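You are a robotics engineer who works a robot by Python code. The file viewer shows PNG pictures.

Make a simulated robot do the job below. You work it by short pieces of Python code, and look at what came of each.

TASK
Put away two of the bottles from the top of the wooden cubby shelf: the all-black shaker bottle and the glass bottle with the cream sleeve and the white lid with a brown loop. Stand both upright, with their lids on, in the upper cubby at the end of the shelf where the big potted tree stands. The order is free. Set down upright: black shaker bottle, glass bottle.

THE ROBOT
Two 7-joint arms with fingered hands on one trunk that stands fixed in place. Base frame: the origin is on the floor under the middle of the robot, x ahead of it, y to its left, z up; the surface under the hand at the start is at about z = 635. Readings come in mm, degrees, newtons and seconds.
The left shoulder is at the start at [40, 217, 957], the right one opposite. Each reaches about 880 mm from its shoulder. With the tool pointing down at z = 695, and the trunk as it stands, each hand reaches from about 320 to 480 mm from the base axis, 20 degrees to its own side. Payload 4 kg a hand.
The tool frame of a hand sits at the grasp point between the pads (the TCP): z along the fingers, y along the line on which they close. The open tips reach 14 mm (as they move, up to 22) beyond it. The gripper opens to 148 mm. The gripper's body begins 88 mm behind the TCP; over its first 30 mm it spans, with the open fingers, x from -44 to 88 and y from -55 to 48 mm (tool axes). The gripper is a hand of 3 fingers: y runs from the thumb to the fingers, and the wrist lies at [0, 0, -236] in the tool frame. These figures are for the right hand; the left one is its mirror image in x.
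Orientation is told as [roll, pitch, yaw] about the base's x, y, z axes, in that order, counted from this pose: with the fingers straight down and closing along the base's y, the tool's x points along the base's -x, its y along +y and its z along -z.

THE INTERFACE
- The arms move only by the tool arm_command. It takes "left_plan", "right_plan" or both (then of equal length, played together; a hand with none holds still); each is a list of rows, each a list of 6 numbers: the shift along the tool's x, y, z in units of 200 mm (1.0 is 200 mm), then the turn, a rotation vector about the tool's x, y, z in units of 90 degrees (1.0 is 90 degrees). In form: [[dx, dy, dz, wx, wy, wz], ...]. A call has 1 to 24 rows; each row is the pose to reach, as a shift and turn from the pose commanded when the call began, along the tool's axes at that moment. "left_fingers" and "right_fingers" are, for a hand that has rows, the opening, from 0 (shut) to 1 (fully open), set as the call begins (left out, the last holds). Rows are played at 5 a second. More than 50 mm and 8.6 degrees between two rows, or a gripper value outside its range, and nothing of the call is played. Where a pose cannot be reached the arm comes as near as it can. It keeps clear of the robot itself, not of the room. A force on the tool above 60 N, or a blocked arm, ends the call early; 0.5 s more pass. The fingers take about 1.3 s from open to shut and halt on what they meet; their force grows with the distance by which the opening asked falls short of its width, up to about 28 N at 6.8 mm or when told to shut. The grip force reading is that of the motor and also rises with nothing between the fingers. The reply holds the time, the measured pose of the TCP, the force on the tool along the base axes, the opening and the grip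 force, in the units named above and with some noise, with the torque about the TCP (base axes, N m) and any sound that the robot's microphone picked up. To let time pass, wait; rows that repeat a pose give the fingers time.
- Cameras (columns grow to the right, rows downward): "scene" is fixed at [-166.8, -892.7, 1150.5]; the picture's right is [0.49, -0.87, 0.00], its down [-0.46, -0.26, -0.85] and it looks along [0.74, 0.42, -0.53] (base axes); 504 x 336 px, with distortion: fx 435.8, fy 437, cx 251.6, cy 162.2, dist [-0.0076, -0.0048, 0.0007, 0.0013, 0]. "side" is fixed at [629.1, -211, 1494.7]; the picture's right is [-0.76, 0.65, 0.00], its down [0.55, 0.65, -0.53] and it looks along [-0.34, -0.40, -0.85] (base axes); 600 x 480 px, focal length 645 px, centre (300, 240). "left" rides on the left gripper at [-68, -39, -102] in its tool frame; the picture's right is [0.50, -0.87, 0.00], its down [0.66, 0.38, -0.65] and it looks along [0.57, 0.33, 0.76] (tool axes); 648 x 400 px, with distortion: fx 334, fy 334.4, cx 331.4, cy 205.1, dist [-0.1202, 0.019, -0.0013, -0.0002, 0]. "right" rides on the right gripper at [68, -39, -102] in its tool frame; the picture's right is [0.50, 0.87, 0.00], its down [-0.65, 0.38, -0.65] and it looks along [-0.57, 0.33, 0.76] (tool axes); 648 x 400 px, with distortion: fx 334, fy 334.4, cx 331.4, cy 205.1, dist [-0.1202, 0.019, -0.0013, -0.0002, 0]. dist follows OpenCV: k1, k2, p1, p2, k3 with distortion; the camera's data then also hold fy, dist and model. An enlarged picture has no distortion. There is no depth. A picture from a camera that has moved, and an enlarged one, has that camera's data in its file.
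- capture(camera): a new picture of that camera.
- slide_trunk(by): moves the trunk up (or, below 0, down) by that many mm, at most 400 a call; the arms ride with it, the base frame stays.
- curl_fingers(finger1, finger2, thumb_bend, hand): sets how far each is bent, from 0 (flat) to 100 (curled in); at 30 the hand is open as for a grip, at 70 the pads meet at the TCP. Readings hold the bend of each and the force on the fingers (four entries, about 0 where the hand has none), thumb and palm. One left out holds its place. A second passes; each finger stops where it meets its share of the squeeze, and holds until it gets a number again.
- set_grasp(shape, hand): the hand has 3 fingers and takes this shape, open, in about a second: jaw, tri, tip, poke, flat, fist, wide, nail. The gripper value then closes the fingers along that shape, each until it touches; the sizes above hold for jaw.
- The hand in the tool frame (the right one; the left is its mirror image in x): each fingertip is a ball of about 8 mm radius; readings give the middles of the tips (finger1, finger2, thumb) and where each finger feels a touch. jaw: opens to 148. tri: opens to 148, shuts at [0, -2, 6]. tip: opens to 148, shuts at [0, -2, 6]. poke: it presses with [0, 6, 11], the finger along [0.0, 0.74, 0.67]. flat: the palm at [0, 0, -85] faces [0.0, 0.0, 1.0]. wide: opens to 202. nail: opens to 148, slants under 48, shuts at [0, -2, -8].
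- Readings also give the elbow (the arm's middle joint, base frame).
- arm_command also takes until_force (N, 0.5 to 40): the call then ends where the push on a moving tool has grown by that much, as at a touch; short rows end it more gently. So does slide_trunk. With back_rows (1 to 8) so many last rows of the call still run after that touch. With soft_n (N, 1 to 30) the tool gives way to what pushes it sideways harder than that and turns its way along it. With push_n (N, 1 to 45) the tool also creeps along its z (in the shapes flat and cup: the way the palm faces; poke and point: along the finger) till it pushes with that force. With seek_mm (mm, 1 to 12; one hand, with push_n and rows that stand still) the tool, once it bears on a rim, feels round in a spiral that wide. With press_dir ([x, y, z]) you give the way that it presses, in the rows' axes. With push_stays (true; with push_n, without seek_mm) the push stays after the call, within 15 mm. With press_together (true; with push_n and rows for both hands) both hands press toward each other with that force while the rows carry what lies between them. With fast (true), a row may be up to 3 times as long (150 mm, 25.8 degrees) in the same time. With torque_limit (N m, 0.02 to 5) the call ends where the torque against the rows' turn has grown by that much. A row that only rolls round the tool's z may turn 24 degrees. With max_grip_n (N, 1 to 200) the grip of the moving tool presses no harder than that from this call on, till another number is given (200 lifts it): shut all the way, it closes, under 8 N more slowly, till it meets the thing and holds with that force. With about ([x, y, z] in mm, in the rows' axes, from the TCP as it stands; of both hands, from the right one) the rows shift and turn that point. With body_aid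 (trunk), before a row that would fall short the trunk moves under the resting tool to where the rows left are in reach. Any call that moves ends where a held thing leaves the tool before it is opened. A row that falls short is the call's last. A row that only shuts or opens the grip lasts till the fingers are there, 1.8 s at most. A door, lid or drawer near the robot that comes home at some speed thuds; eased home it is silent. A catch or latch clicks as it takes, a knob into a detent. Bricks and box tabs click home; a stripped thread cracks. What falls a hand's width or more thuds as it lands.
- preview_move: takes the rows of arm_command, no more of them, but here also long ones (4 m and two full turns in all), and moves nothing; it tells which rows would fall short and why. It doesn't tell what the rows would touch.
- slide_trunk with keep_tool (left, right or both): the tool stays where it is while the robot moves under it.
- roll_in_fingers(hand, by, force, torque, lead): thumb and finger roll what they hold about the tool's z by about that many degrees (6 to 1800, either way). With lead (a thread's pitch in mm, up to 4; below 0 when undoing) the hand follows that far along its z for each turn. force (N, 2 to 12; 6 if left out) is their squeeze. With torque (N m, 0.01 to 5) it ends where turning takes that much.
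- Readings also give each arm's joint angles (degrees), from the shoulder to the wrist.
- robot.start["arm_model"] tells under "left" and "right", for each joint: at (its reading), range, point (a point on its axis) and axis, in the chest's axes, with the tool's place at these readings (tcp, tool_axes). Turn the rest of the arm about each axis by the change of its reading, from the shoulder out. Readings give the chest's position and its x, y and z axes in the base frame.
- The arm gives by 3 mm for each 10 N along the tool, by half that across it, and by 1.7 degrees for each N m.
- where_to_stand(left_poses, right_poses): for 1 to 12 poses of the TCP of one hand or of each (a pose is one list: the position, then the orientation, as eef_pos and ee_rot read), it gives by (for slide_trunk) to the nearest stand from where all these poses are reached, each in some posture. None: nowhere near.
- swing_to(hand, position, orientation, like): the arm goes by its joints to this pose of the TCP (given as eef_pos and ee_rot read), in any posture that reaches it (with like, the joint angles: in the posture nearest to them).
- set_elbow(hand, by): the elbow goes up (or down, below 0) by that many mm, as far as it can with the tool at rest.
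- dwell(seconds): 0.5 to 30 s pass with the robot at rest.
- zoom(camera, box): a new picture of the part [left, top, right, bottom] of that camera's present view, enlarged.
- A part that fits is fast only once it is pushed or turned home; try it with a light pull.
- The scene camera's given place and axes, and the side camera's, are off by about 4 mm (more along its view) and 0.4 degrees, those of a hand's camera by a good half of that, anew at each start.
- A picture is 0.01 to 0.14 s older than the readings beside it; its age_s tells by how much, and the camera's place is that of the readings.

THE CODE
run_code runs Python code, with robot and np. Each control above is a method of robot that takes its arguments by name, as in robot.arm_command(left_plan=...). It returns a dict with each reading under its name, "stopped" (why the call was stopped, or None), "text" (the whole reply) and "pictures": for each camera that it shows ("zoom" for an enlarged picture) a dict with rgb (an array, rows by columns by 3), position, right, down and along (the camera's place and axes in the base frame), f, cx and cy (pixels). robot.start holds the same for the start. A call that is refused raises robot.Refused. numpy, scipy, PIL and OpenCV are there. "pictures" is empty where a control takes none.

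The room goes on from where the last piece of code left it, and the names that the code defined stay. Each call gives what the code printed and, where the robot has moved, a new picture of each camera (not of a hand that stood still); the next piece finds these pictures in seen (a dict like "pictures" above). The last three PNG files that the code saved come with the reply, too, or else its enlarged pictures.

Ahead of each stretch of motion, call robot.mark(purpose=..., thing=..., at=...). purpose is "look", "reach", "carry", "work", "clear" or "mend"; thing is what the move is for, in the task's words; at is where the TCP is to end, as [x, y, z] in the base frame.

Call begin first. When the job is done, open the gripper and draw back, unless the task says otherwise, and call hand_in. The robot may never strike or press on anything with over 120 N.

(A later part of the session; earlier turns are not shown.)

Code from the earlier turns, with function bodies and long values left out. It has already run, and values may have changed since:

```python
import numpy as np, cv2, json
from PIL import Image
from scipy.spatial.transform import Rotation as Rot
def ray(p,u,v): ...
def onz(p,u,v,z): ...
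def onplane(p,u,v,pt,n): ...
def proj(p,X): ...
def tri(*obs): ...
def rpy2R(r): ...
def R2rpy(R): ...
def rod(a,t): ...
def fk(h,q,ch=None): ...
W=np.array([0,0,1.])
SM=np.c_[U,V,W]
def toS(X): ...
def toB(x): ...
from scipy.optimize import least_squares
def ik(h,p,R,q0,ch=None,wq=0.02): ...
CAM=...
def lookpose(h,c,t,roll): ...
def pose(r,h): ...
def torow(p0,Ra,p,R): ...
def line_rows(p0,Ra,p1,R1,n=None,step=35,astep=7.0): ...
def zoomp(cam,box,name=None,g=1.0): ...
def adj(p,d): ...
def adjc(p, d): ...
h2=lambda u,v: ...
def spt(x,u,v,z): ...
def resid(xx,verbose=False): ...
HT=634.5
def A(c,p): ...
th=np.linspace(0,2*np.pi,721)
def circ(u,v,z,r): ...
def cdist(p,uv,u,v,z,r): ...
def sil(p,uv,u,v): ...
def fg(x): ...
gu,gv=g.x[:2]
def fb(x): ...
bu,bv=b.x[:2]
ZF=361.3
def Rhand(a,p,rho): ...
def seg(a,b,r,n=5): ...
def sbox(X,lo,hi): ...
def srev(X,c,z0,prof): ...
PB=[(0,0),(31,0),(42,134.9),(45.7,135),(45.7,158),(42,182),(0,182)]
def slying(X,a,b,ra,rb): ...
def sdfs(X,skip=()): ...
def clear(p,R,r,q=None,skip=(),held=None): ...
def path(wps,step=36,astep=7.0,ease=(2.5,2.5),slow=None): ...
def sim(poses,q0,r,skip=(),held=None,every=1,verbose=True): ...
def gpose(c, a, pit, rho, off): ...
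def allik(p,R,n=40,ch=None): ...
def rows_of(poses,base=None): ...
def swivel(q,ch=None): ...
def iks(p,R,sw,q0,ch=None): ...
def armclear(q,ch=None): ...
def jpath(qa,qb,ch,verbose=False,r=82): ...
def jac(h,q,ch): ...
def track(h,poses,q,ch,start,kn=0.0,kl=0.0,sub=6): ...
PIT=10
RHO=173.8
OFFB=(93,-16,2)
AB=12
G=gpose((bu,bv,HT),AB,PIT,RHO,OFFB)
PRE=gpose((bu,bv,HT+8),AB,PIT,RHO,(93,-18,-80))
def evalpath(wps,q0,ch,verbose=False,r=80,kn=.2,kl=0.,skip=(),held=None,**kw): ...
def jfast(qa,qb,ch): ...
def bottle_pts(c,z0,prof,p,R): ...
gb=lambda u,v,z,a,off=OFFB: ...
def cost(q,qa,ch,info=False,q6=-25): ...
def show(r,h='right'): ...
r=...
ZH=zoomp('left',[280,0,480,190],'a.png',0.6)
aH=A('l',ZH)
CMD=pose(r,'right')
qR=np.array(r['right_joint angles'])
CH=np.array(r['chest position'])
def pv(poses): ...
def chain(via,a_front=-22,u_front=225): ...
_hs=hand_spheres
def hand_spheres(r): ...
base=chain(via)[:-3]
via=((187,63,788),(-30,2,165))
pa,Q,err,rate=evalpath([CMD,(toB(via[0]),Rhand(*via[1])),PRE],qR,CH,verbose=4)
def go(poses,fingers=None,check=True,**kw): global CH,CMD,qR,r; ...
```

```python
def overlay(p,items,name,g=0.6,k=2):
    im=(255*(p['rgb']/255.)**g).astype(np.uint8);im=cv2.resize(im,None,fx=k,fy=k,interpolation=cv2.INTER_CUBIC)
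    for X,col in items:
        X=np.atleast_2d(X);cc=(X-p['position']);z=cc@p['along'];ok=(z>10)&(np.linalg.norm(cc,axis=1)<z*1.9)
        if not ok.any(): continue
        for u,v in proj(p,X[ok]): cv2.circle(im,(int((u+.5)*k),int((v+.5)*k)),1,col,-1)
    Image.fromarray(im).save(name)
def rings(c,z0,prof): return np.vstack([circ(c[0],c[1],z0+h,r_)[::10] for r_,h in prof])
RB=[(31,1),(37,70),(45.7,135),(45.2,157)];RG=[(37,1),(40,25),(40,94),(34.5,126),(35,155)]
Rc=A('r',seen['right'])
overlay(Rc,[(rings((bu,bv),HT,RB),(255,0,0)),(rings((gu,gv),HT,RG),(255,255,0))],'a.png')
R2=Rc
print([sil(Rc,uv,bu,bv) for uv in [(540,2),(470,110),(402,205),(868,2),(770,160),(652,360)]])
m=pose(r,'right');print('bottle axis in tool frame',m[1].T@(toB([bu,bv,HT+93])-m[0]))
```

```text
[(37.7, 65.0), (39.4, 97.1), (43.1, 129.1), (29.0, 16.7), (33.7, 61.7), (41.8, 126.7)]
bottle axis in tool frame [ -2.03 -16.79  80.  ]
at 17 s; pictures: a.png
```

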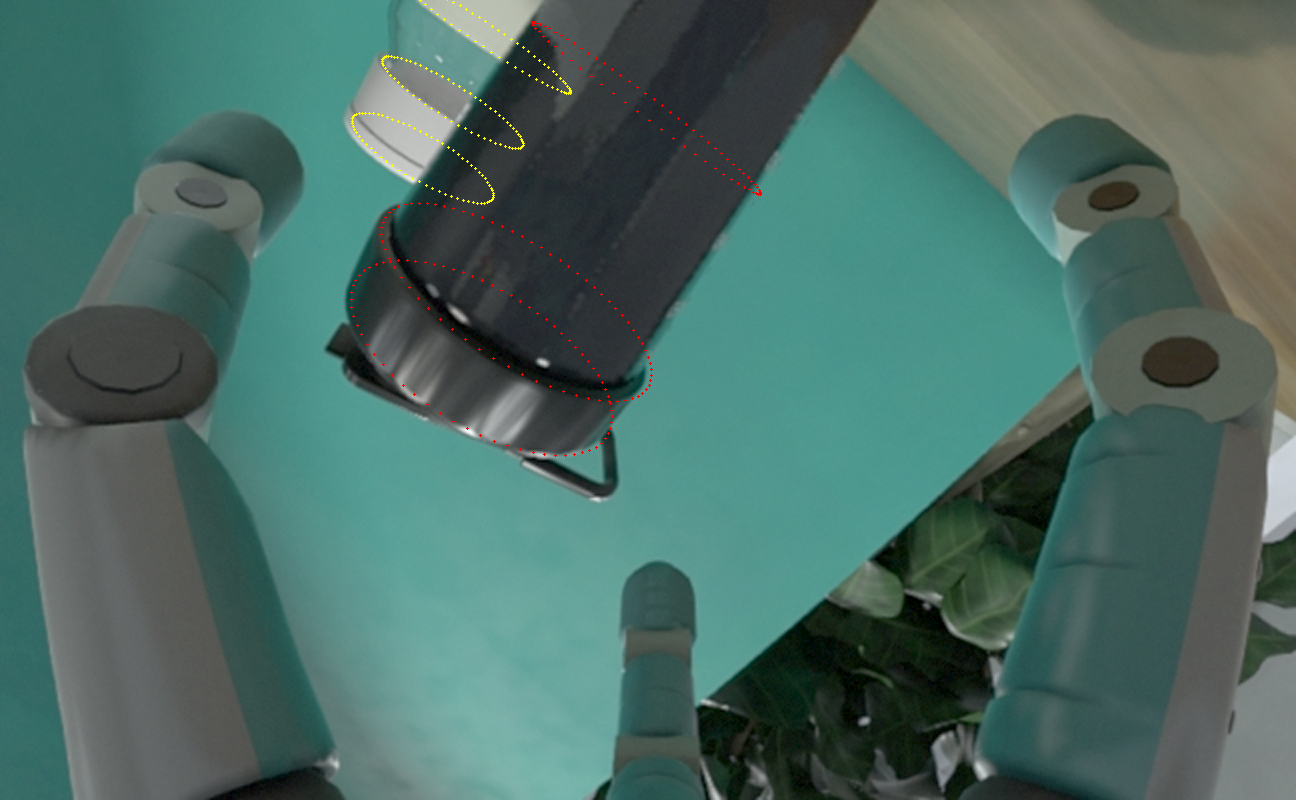

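```python
CMD=pose(r,'right')
G=gpose((bu+0.5,bv,HT),AB,PIT,RHO,OFFB)
mid=gpose((bu+0.5,bv,HT+1),AB,PIT,RHO,(93,-18,-35))
pa=path([CMD,mid,G],step=22)
print(len(pa));robot.mark(purpose='reach',thing='black shaker bottle',at=list(G[0]))
ok=go(pa)
if ok and not r['stopped'] and np.linalg.norm(r['right_force'])<3 and max(r['right_finger forces'])<1:
    go([G],fingers=0,max_grip_n=22,check=False)
```

```text
7
t 18.8 stopped None | S [278.9 186.  728.2] rot [-30.9, -78.2, -25.4] F [0.2, -0.5, -0.3] T [0.0, -0.01, 0.03]
  w 140.3 grip 0.0 ff [0.0, 0.1, 0.1, 0.0, 0.1, 0.1] tips [[68.5, 39.1, 6.1], [-68.4, 39.2, 5.9], [-0.3, -79.1, 5.9]] bend [32.0, 32.0, 32.0]
  q [-9.2, 9.4, 29.6, 89.8, -54.6, -32.7, -8.7] elbowS [ 297. -306.  819.] sw 22 chest [3.1, -1.8, 1174.4]
  off target 1.9 mm 0.2 deg [ 0.51 -1.69  0.7 ]
t 20.8 stopped None | S [278.5 186.  728.2] rot [-30.6, -78.2, -25.7] F [1.0, 1.2, -1.2] T [0.02, -0.04, 0.01]
  w 101.2 grip 0.1 ff [0.8, 0.6, 0.1, 0.1, 1.0, 0.0] tips [[48.4, 28.7, 5.7], [-47.1, 27.4, 6.4], [0.0, -66.6, 5.9]] bend [44.0, 45.0, 40.0]
  q [-9.2, 9.4, 29.6, 89.8, -54.5, -32.7, -8.8] elbowS [ 297. -306.  819.] sw 22 chest [3.2, -1.8, 1174.4]
   left_mean force [-0.18, -0.01, 0.02]
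   right_mean force [0.18, 0.17, 0.11]
   right_touch [[48.7, 21.2, 5.5], [-46.9, 20.3, 1.0], [-0.3, -58.8, -2.4]]
  off target 1.8 mm 0.2 deg [ 0.08 -1.69  0.7 ]
at 21 s; pictures: scene, right, side
```

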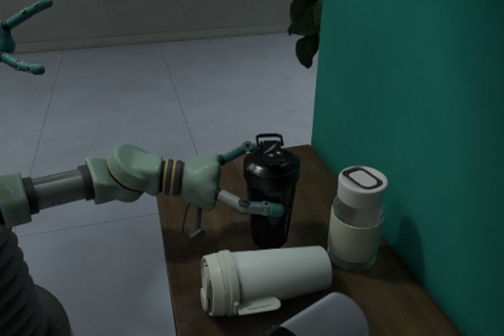

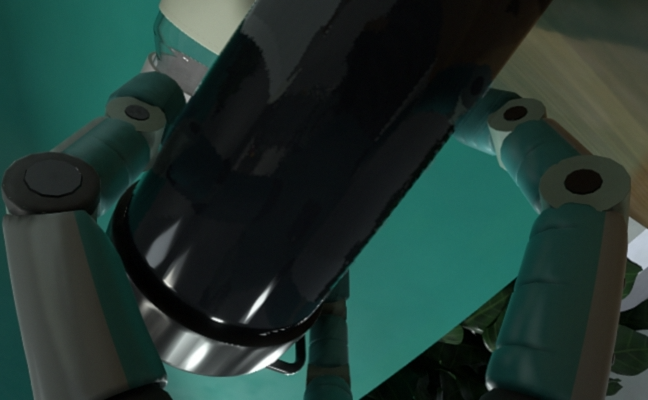

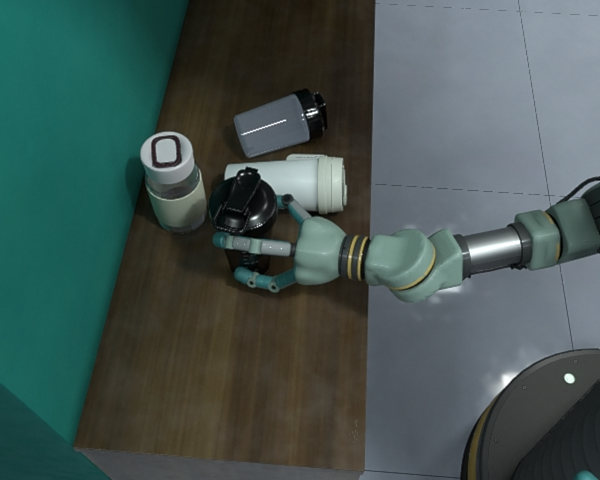

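```python
c=robot.capture(camera='left');print(c['text'][:1500])
ZG=zoomp('left',[250,120,480,290],'a.png',0.6)
```

```text
taken
at 21 s; pictures: a.png
```

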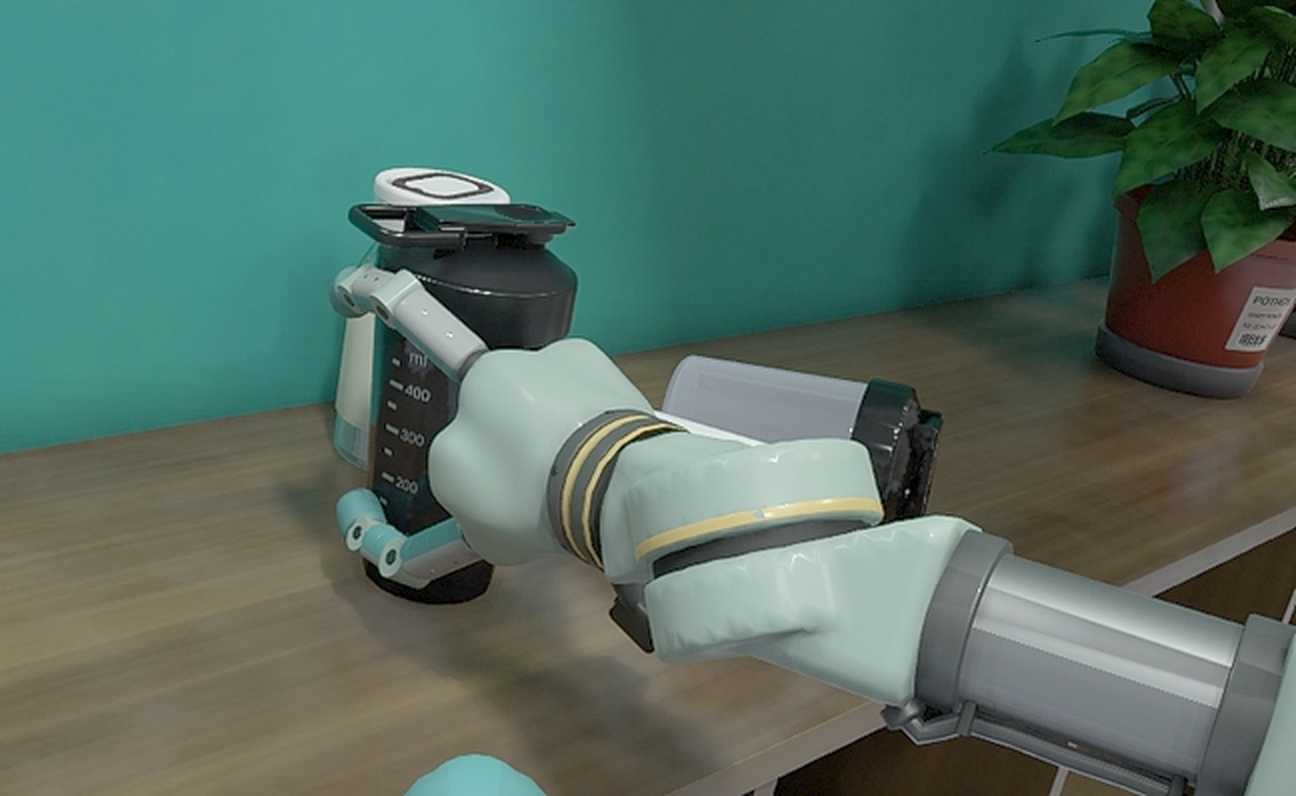

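```python
print(c.keys())
r=robot.dwell(seconds=0.5);show(r)
```

```text
dict_keys(['stopped', 'text', 'taken', 'pictures'])
t 21.3 stopped None | S [278.7 185.9 728. ] rot [-30.5, -78.2, -25.9] F [-0.4, 0.4, 0.2] T [0.03, -0.03, -0.02]
  w 98.3 grip 0.2 ff [1.6, 0.0, 0.0, 0.1, 1.4, 0.0] tips [[44.6, 27.7, 5.3], [-47.1, 27.4, 6.4], [-0.1, -66.8, 6.1]] bend [46.0, 45.0, 40.0]
  q [-9.2, 9.3, 29.6, 89.8, -54.5, -32.7, -8.7] elbowS [ 297. -306.  819.] sw 22 chest [3.2, -1.9, 1174.4]
   left_mean force [0.02, -0.18, 0.04]
   right_mean force [0.12, 0.15, 0.04]
   right_touch [[45.7, 21.0, 6.0], None, [-0.5, -60.0, -4.3]]
at 21 s; pictures: scene, side
```

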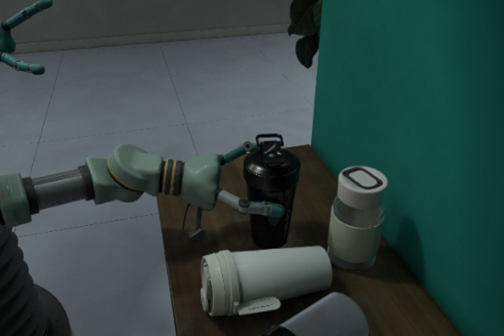

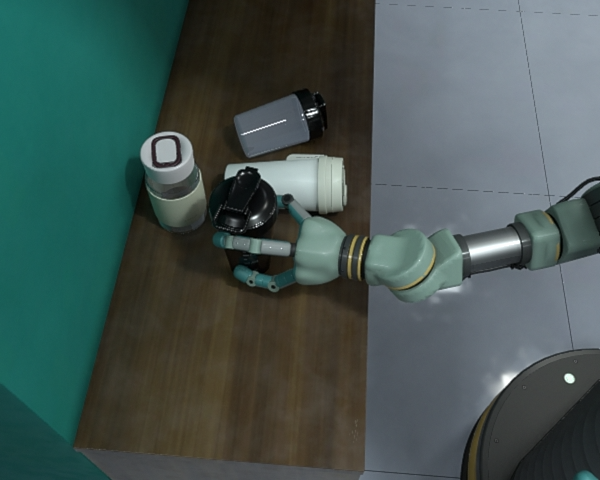

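```python
r=robot.dwell(seconds=1.0);show(r)
```

```text
t 22.3 stopped None | S [278.7 186.  728.5] rot [-30.9, -78.1, -25.4] F [0.0, 0.0, 0.7] T [0.01, 0.0, 0.01]
  w 80.9 grip 21.9 ff [14.5, 12.2, 0.0, 0.1, 25.7, 0.0] tips [[29.5, 28.4, 3.6], [-29.0, 25.3, 4.3], [-0.1, -60.5, 4.9]] bend [53.0, 54.0, 44.0]
  q [-9.2, 9.4, 29.6, 89.8, -54.3, -32.8, -9.0] elbowS [ 297. -306.  819.] sw 22 chest [3.1, -1.7, 1174.5]
   left_mean force [-0.14, 0.04, -0.2]
   right_mean force [0.04, 0.12, 0.47]
   right_touch [[28.9, 22.8, 3.9], [-30.6, 20.9, 1.1], [-1.1, -56.7, -1.8]]
at 22 s; pictures: scene, right, side
```

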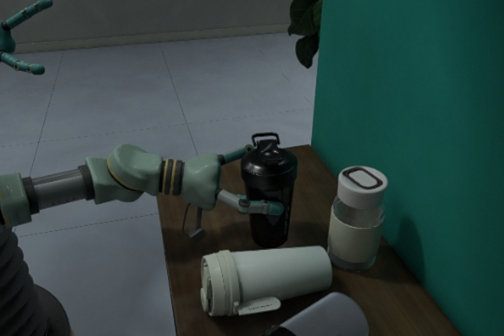

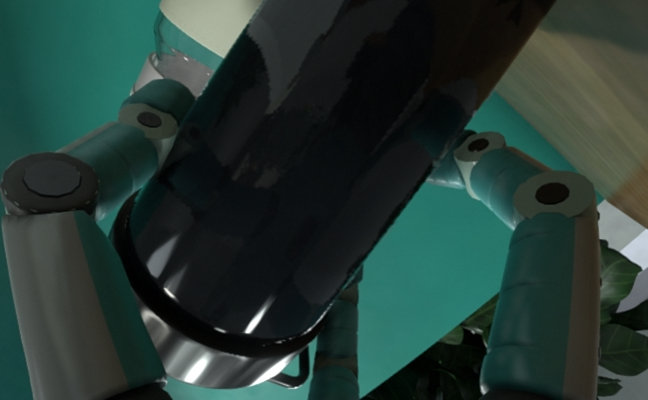

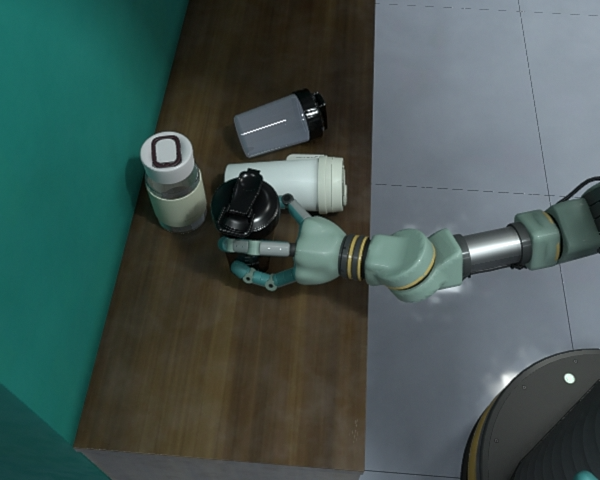

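```python
ZC8=zoomp('scene',[215,120,415,290]);ZS8=zoomp('side',[165,135,345,315]);ZL8=zoomp('left',[270,135,400,265])
it=[(rings((bu,bv),HT,RB),(255,0,0))]
overlay(A('sc',ZC8),it,'a.png',.5);overlay(A('sd',ZS8),it,'b.png',.5);overlay(A('l',ZL8),it,'c.png',.5)
RH8=A('r',seen['right'])
```

```text
at 22 s; pictures: a.png, b.png, c.png
```

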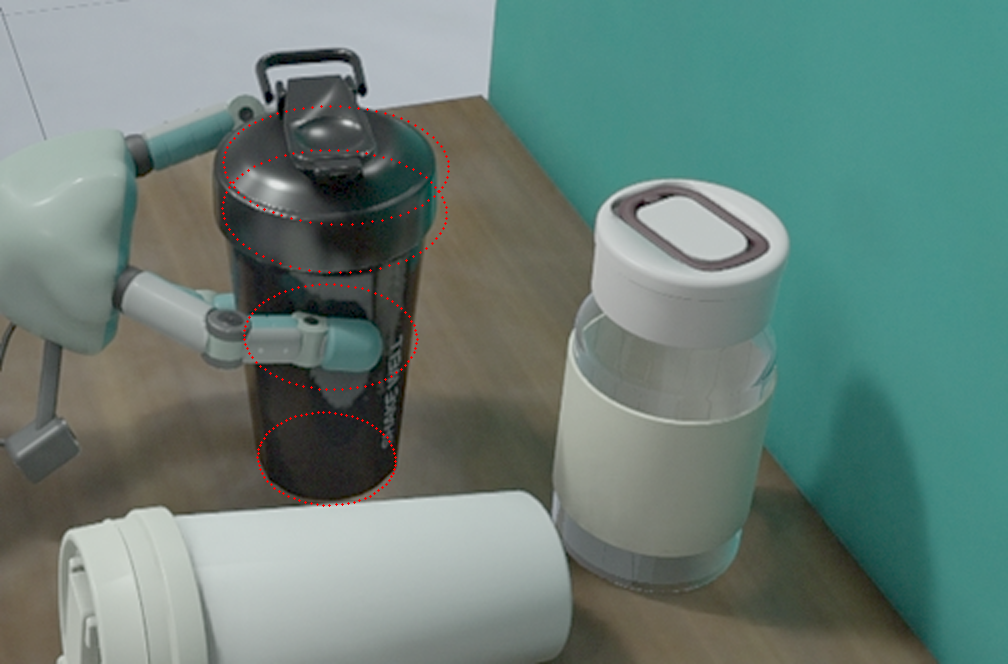

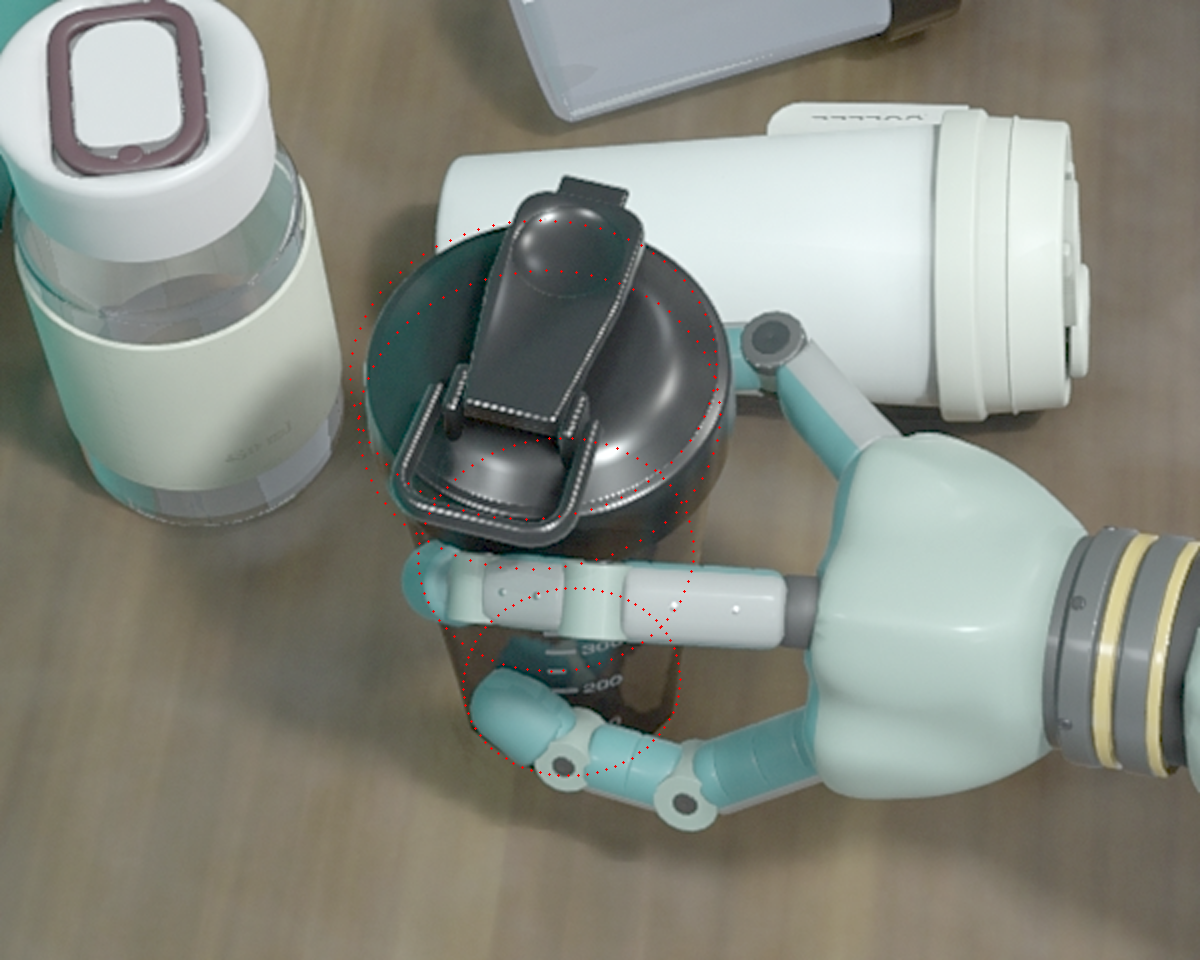

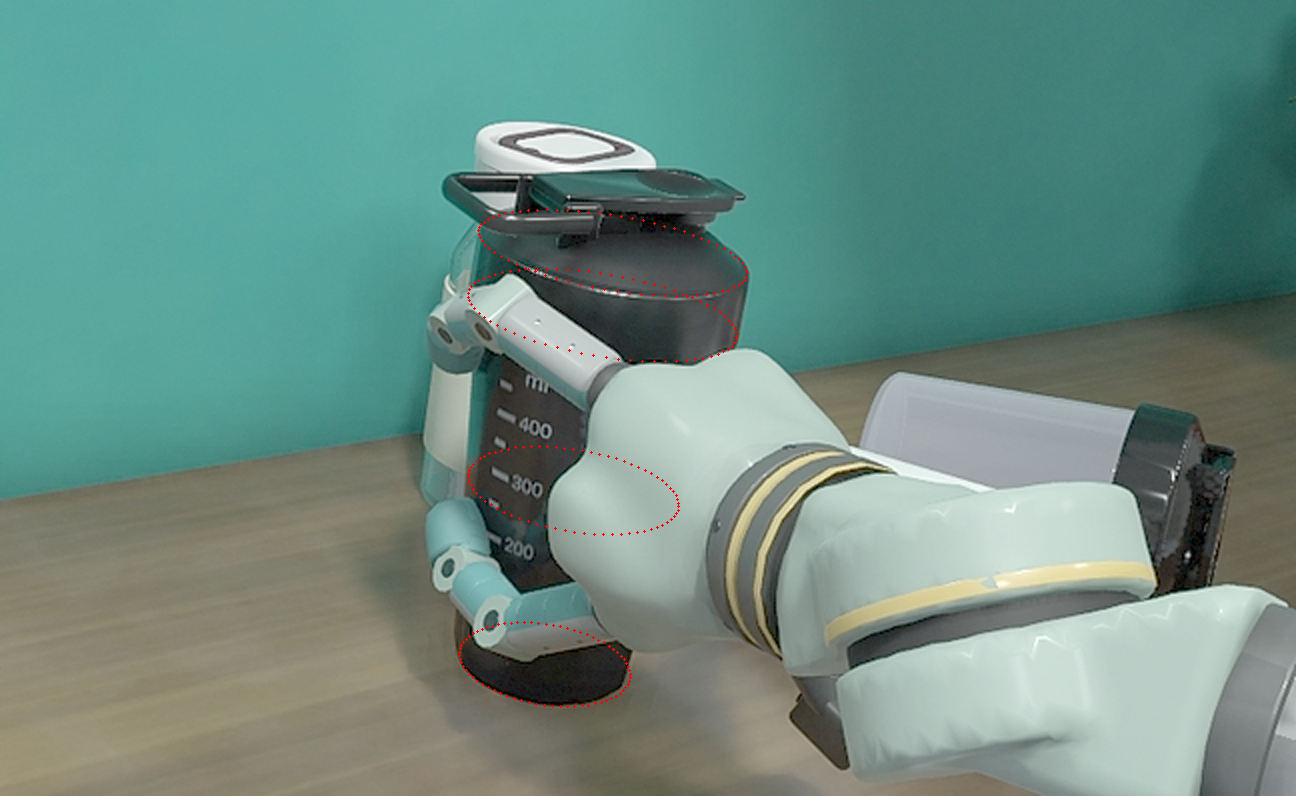

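```python
CMD=pose(r,'right');qR=np.array(r['right_joint angles']);CH=np.array(r['chest position']);GR=CMD
# the shaker in the hand: foot where it stood, top moved by about (-1.5,-5) over 150 mm
def inhand(foot,axis,P):
    a=SM@np.array(axis,float);a/=np.linalg.norm(a);return P[1].T@(toB(foot)-P[0]),P[1].T@a
FOOT,AX=inhand((bu-0.5,bv+0.3,HT+0.8),(-1.0,-5,150),GR);print(FOOT,AX)
def hold(u,v,z,a,foot=None,ax=None):
    foot=FOOT if foot is None else foot;ax=AX if ax is None else ax
    f=np.array([0,0,1.]);f=f-ax*(ax@f);f/=np.linalg.norm(f);ar=np.radians(a);F=SM@np.array([np.sin(ar),np.cos(ar),0])
    R=np.c_[W,F,np.cross(W,F)]@np.c_[ax,f,np.cross(ax,f)].T
    return toB([u,v,z])-R@foot,R
HB=bottle_pts((bu,bv),HT,PB,*GR);HB=np.r_[HB,(toB([[234,180,HT+178],[243,210,HT+178]])-GR[0])@GR[1]]
FR=hold(222,-74,HT+18,-35)
wps=[CMD,hold(bu-3,bv-10,HT+24,AB-1),hold(258,70,HT+32,-8),FR]
pa,Q,err,rate=evalpath(wps,qR,CH,verbose=2,r=[42,40,61],skip=('black','loop'),held=HB,step=32,astep=6);print(len(pa),err,rate)
print(pv(pa[1::2]+[FR,hold(165,20,HT+18,-30),hold(112,135,HT+8,-18)]))
```

```text
[92.8  -4.29 16.12] [-0.97 -0.11 -0.21]
0 [278. 185. 735.] [-10.  11.  28.  92. -50. -35. -11.] 0 sw 24 el [ 309. -308.  820.]
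2 [268. 150. 757.] [-19.  14.  24. 104. -34. -41. -17.] 0 sw 35 el [ 355. -332.  833.]
4 [249.  91. 759.] [-30.  13.  21. 111. -40. -33. -15.] 0 sw 48 el [ 397. -380.  855.]
6 [234.  34. 759.] [-38.  10.  22. 115. -52. -16. -12.] 0 sw 61 el [ 419. -429.  878.]
8 [219. -26. 754.] [-43.   2.  27. 116. -62.   6. -18.] 0 sw 69 el [ 405. -484.  891.]
10 [210. -73. 747.] [-47.  -2.  29. 115. -59.  20. -31.] 0 sw 80 el [ 403. -513.  906.]
11 [208. -79. 746.] [-48.  -1.  28. 115. -56.  21. -34.] 0 sw 83 el [ 407. -514.  910.]
{'held-top': (7, 0), 'held-div': (27, 0), 'body-top': (35, 0), 'body-white': (37, 0)}
12 0.007310956848198548 11.51985001629832
every row is in reach
at 22 s; pictures: scene, side
```

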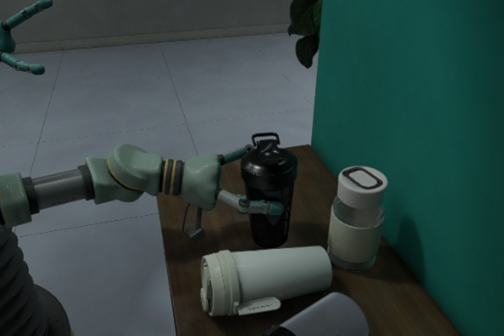

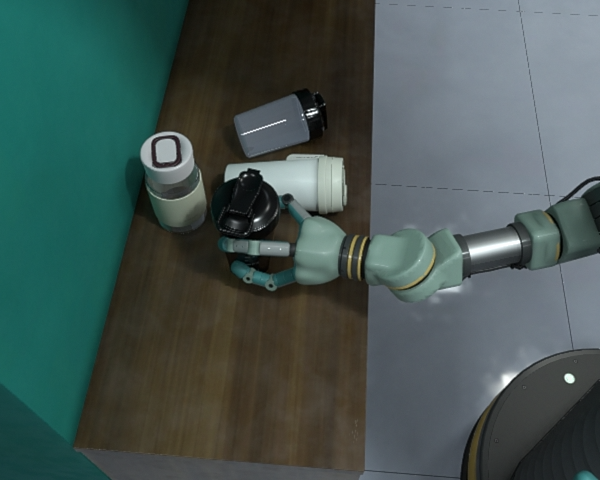

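```python
robot.mark(purpose='carry',thing='black shaker bottle',at=list(hold(112,135,ZF,-18)[0]))
go(pa);
```

```text
t 25.2 stopped None | S [207.5 -78.4 745.6] rot [-27.5, -76.1, 17.7] F [0.1, -0.3, -1.1] T [0.01, -0.05, 0.02]
  w 76.5 grip 22.0 ff [15.1, 18.8, 0.0, 0.0, 33.3, 0.0] tips [[21.8, 22.6, 2.6], [-26.2, 21.9, 4.2], [0.1, -63.7, 5.0]] bend [58.0, 57.0, 43.0]
  q [-47.8, -1.9, 28.1, 115.4, -57.4, 20.3, -33.6] elbowS [ 406. -515.  913.] sw 83 chest [1.2, -0.2, 1175.7]
   right_touch [[21.5, 19.2, 2.5], [-30.9, 19.9, -1.0], [-1.3, -59.3, -3.2]]
  off target 1.1 mm 0.6 deg [-0.74  0.87 -0.03]
at 25 s; pictures: scene, right, side
```

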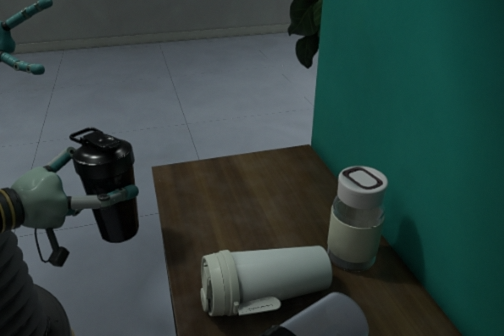

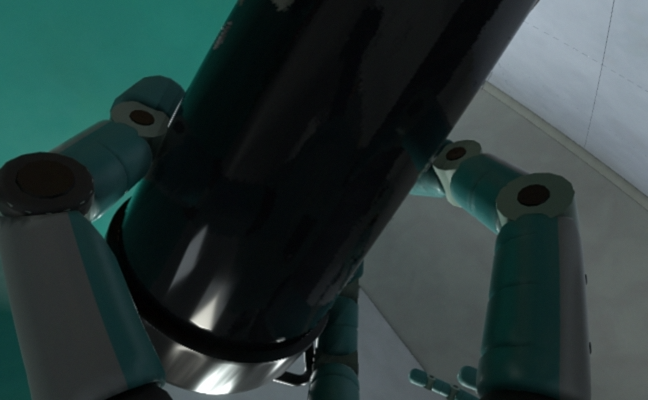

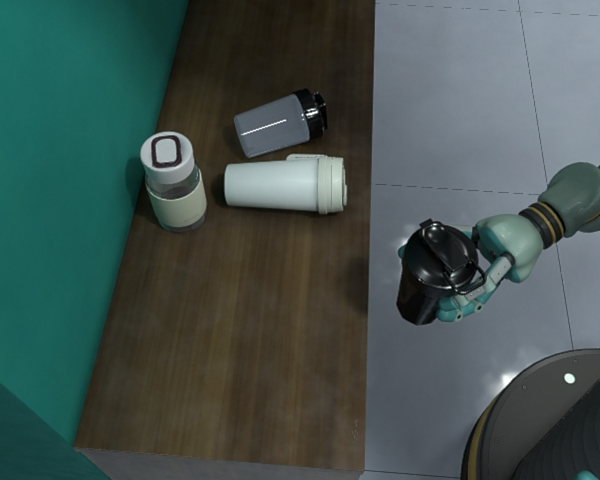

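```python
ZC9=zoomp('scene',[0,110,210,280]);ZS9=zoomp('side',[360,190,530,340]);ZL9=zoomp('left',[300,130,540,330])
m=pose(r,'right')
def rings3(foot,ax,prof,P=None):
    if P is not None: foot=P[0]+P[1]@foot;ax=P[1]@ax
    e1=np.cross(ax,[1,0,0]);e1/=np.linalg.norm(e1);e2=np.cross(ax,e1);t=th[::10]
    return np.vstack([foot+ax*h+r_*(np.outer(np.cos(t),e1)+np.outer(np.sin(t),e2)) for r_,h in prof])
it=[(rings3(FOOT,AX,RB,m),(255,0,0))]
overlay(A('sc',ZC9),it,'a.png',.5);overlay(A('sd',ZS9),it,'b.png',.5);overlay(A('l',ZL9),it,'c.png',.5)
RH9=A('r',seen['right'])
```

```text
at 25 s; pictures: a.png, b.png, c.png
```

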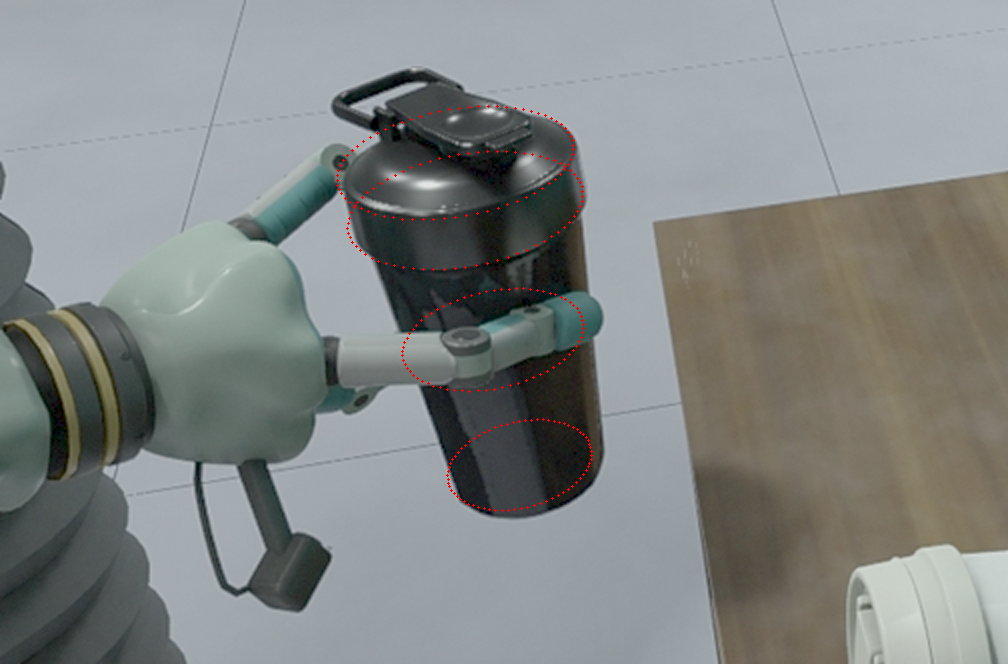

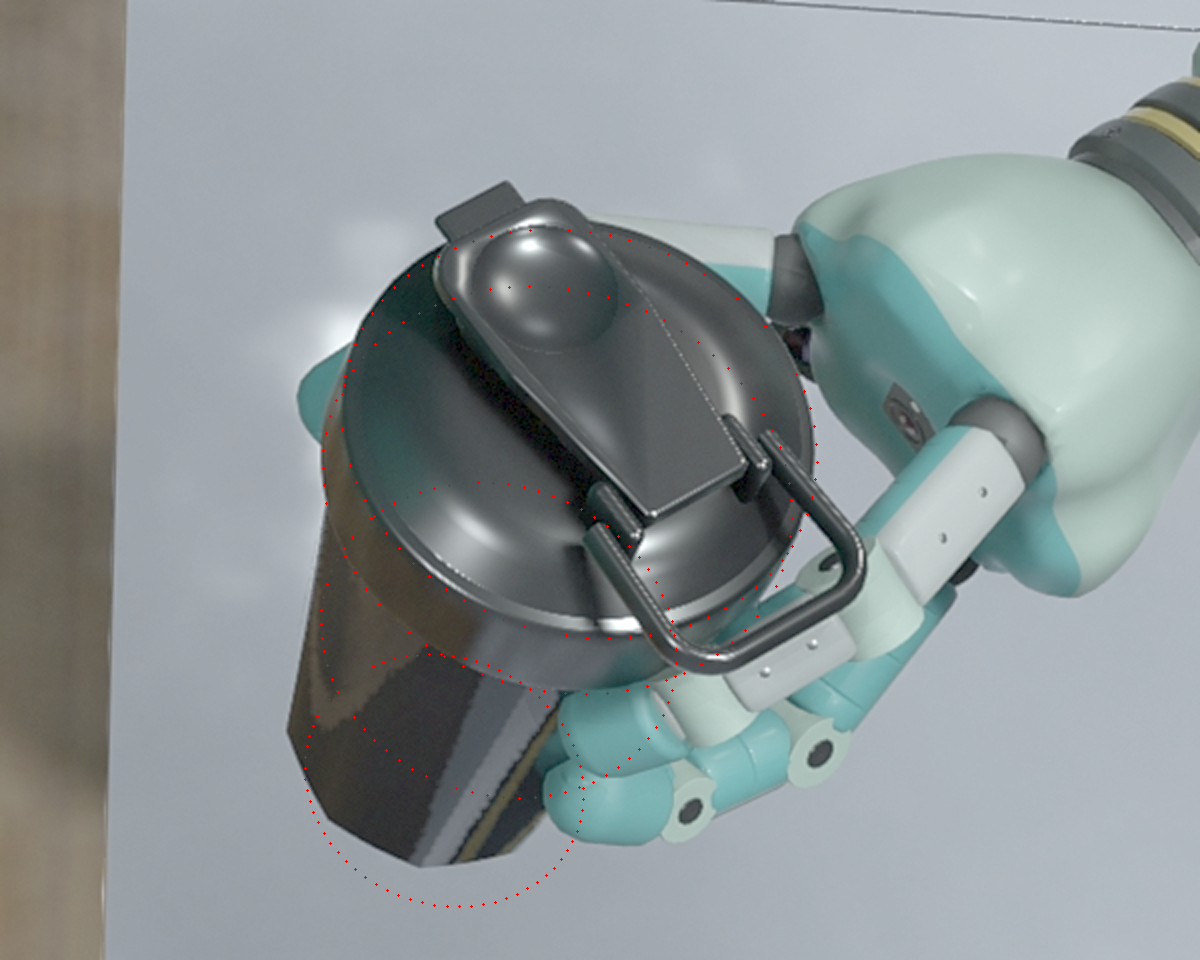

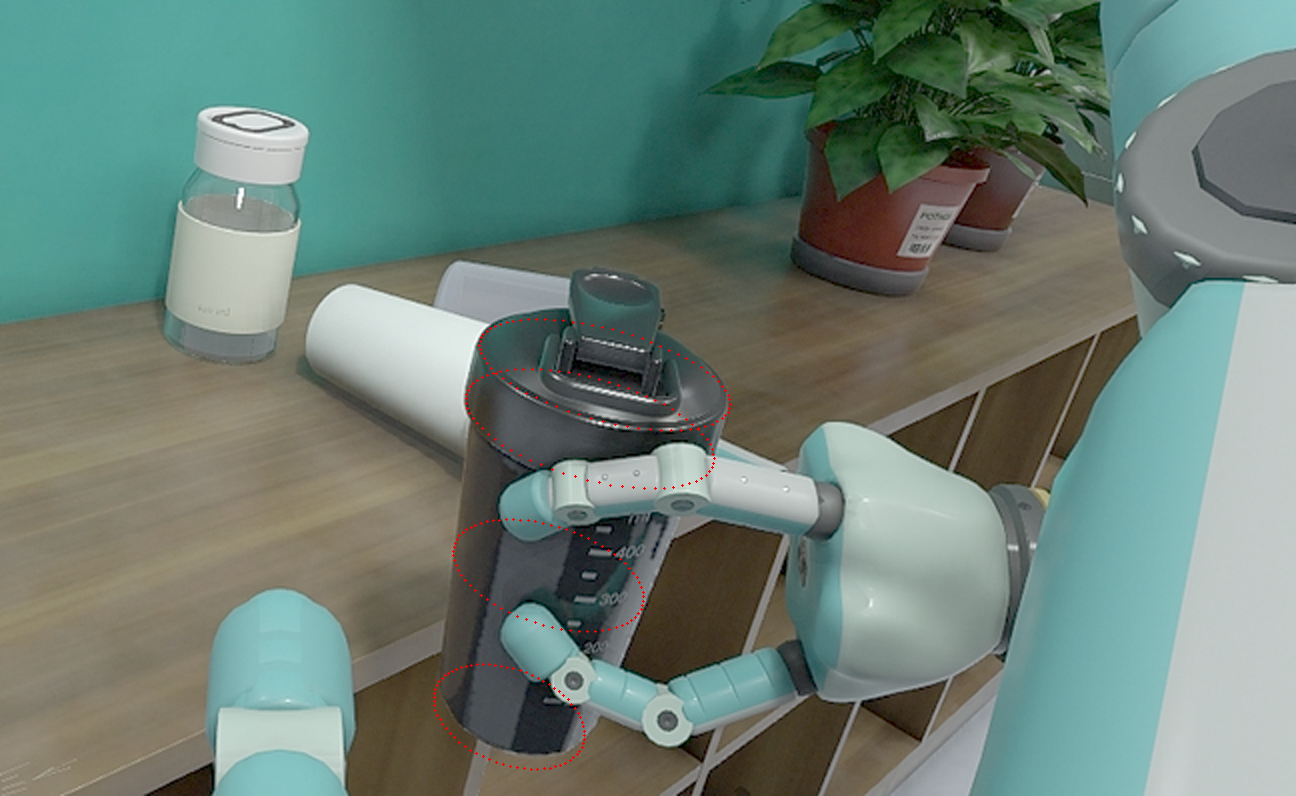

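```python
def fitbottle(P,foot0,ax0,sils,rims,rfun):
    e1=np.cross(ax0,[0,1,0]);e1/=np.linalg.norm(e1);e2=np.cross(ax0,e1)
    def un(x):
        a=ax0+x[3]*e1/100+x[4]*e2/100;return foot0+x[:3],a/np.linalg.norm(a)
    def f(x):
        fo,a=un(x);Fo=P[0]+P[1]@fo;Ax=P[1]@a;o_=[]
        for p,pts in sils:
            for uv in pts:
                o,d=ray(p,*h2(*uv));n=np.cross(d,Ax);dist=abs((o-Fo)@n)/np.linalg.norm(n)
                t=np.linalg.lstsq(np.c_[d,-Ax],Fo-o,rcond=None)[0];o_.append(dist-rfun(t[1]))
        b1=np.cross(Ax,[1,0,0]);b1/=np.linalg.norm(b1);b2=np.cross(Ax,b1)
        for p,(r_,h),pts in rims:
            X=Fo+Ax*h+r_*(np.outer(np.cos(th),b1)+np.outer(np.sin(th),b2))
            for uv in pts:
                o,d=ray(p,*h2(*uv));Y=X-o;D=Y-np.outer(Y@d,d);i=np.linalg.norm(D,axis=1).argmin();tg=X[min(i+1,720)]-X[max(i-1,0)];n=np.cross(tg,d);o_.append(D[i]@n/np.linalg.norm(n))
        return np.r_[o_,x[:3]*0.02]
    so=least_squares(f,np.zeros(5)+1e-3,diff_step=None,loss='soft_l1');fo,a=un(so.x)
    print('rms',np.std(so.fun).round(2),'foot',fo,'ax',a.round(3).tolist(),'| footS',toS(P[0]+P[1]@fo),'tilt u,v deg',np.degrees((P[1]@a)@SM)[:2]);return fo,a
rB=lambda h:31.2+10.8*h/134
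a9,s9,l9=A('sc',ZC9),A('sd',ZS9),A('l',ZL9)
FOOT,AX=fitbottle(m,FOOT,AX,[(a9,[(378,270),(420,385),(450,480),(583,225),(593,360),(602,445)]),(s9,[(326,520),(290,720)]),(l9,[(466,440),(452,570),(442,670),(672,540),(640,630),(600,715)])],
  [(a9,(30,1),[(470,510),(520,518),(575,500)]),(a9,(45.7,135.2),[(360,250),(440,270),(520,255)]),(s9,(30,1),[(310,790),(370,842),(465,861)]),(s9,(45.2,157),[(345,420),(385,300),(700,262),(811,440)]),
   (l9,(30,1),[(460,730),(530,752),(575,746)]),(l9,(45.2,157),[(485,335),(700,358),(726,400)])],rB)
overlay(RH9,[(rings3(FOOT,AX,RB,m),(255,0,0))],'a.png',.5)
```

```text
rms 1.1 foot [ 95.02 -14.37  13.96] ax [-0.979, -0.05, -0.195] | footS [231.66 -69.28 651.98] tilt u,v deg [-3.49 -1.16]
at 25 s; pictures: a.png
```

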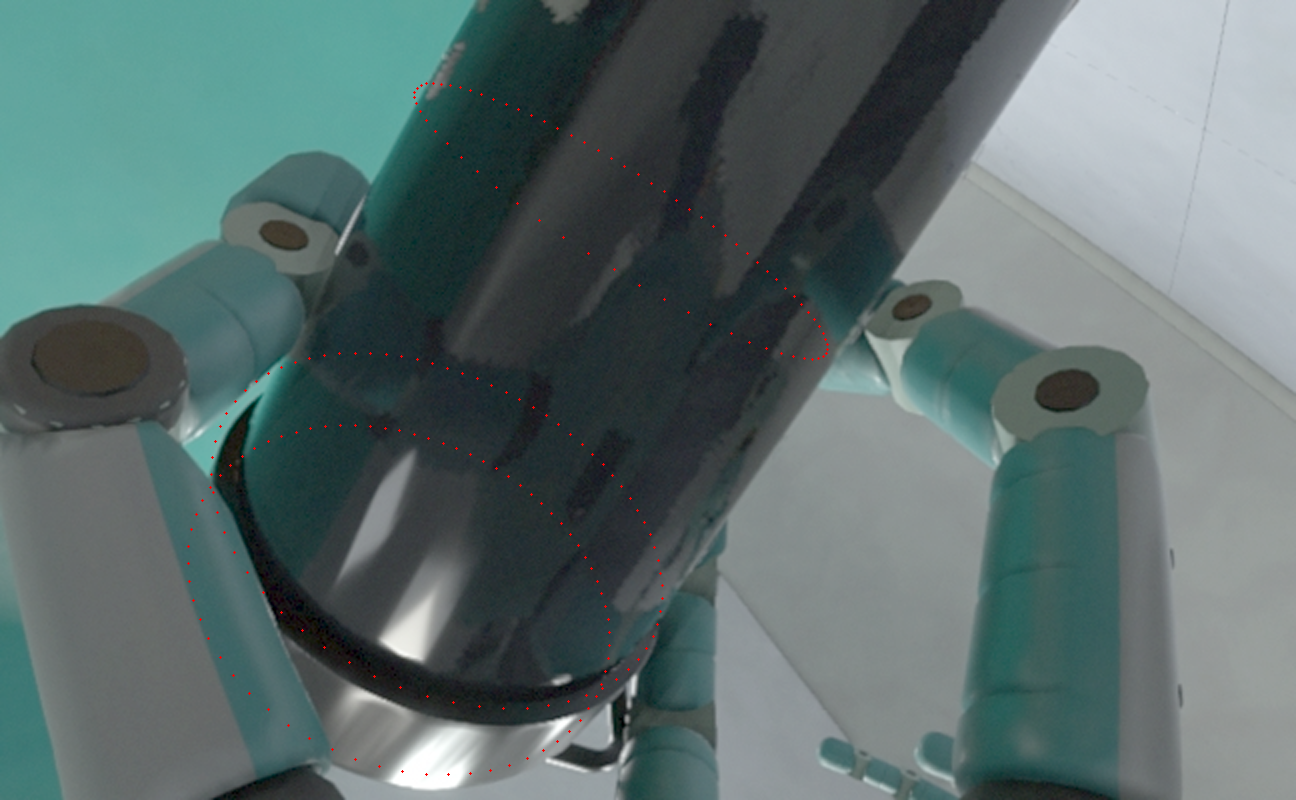

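```python
def allpts(foot,ax,prof):
    return rings3(foot,ax,[(r_,h) for r_,h in prof if r_>0])[::3]
HB=allpts(FOOT,AX,PB)
F_,B_=hand_spheres([32,34,64]);print('max v of hand',(toS(m[0]+F_[:,:3]@m[1].T)[:,1]+F_[:,3]).max(),'bottle',toS(m[0]+HB@m[1].T)[:,1].max())
robot.mark(purpose='carry',thing='black shaker bottle',at=list(hold(112,135,ZF,-18)[0]))
r=robot.slide_trunk(by=-262);show(r)
CMD=pose(r,'right');qR=np.array(r['right_joint angles']);CH=np.array(r['chest position'])
```

```text
max v of hand -23.272018584895072 bottle -26.49774193070296
t 28.4 stopped None | S [205.6 -79.5 545.8] rot [-27.4, -76.1, 17.6] F [0.5, 0.1, -1.6] T [0.06, -0.03, 0.01]
  w 76.5 grip 22.6 ff [15.4, 19.4, 0.0, 0.0, 34.1, 0.0] tips [[22.7, 22.7, 4.5], [-26.2, 21.9, 4.2], [-0.2, -64.9, 5.1]] bend [58.0, 57.0, 43.0]
  q [-47.5, -2.1, 28.3, 115.3, -58.3, 20.5, -32.9] elbowS [ 400. -517.  711.] sw 82 chest [1.9, -0.1, 975.7]
   right_touch [[22.2, 17.7, 4.4], [-33.0, 20.3, -2.4], [-0.4, -60.9, -3.5]]
   right hand out of reach, approached as far as the arm can row 1 (row 1: the arm would meet the robot's body; short by 61.0 mm and 0.0 degrees)
at 28 s; pictures: scene, right, left, side
```

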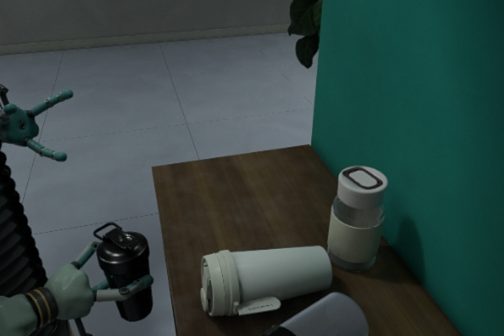

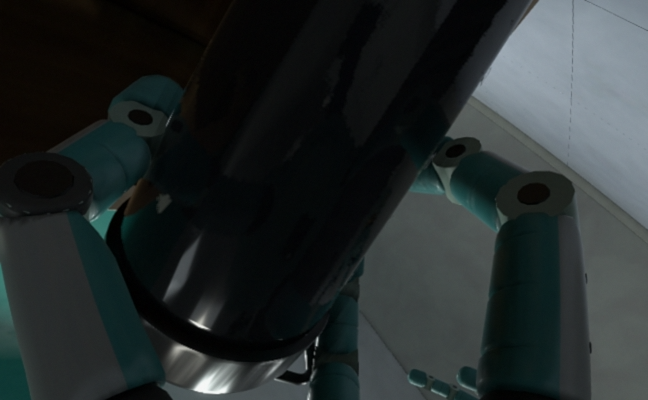

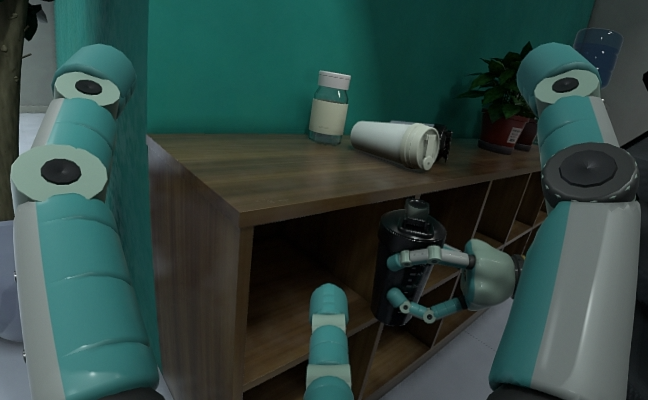

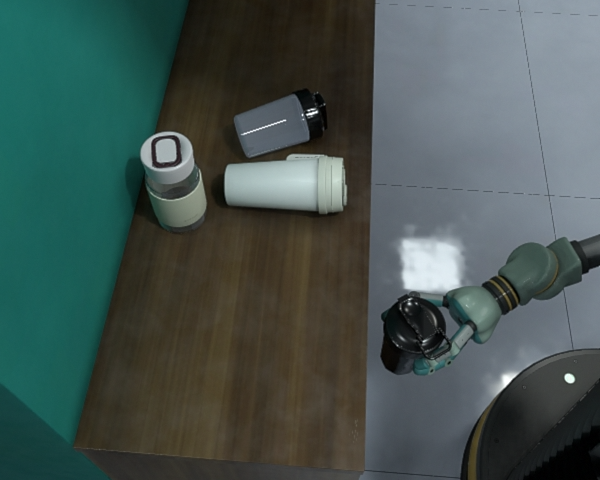

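```python
m=CMD;print('foot now',toS(m[0]+m[1]@FOOT))
P1=(104,138)
wps=[CMD,hold(220,-66,402,-35),hold(172,15,384,-31),hold(P1[0],P1[1],ZF+8,-19)]
pa,Q,err,rate=evalpath(wps,qR,CH,verbose=2,r=[32,34,64],skip=('black','loop'),held=HB,step=28,astep=6);print(len(pa),err,rate)
print(pv(pa+[hold(P1[0],P1[1],ZF-4,-19)]))
```

```text
foot now [229.74 -70.37 452.17]
0 [206. -79. 539.] [-47.  -2.  28. 113. -56.  21. -36.] 0 sw 82 el [ 401. -514.  706.]
2 [201. -73. 497.] [-41.  -3.  29. 102. -50.  29. -46.] 0 sw 76 el [ 379. -499.  684.]
4 [174. -27. 484.] [-34.   1.  26.  99. -46.  22. -46.] 0 sw 57 el [ 367. -459.  660.]
6 [147.  20. 477.] [-27.   3.  24.  95. -43.  14. -46.] 0 sw 40 el [ 345. -420.  640.]
8 [121.  68. 471.] [-18.   2.  24.  90. -42.   8. -47.] 0 sw 24 el [ 305. -385.  622.]
10 [ 95. 115. 466.] [ -9.   0.  27.  83. -42.   6. -50.] 0 sw 9 el [ 255. -350.  611.]
12 [ 84. 136. 464.] [ -4.  -1.  29.  79. -42.   5. -53.] 0 sw 3 el [ 230. -334.  610.]
{'held-floor': (8, 11), 'held-top': (30, 0), 'fing-side': (34, 12), 'body-floor': (35, 11), 'held-side': (40, 12)}
13 0.004357740566161142 6.699993358115307
every row is in reach
at 28 s; pictures: scene, side
```

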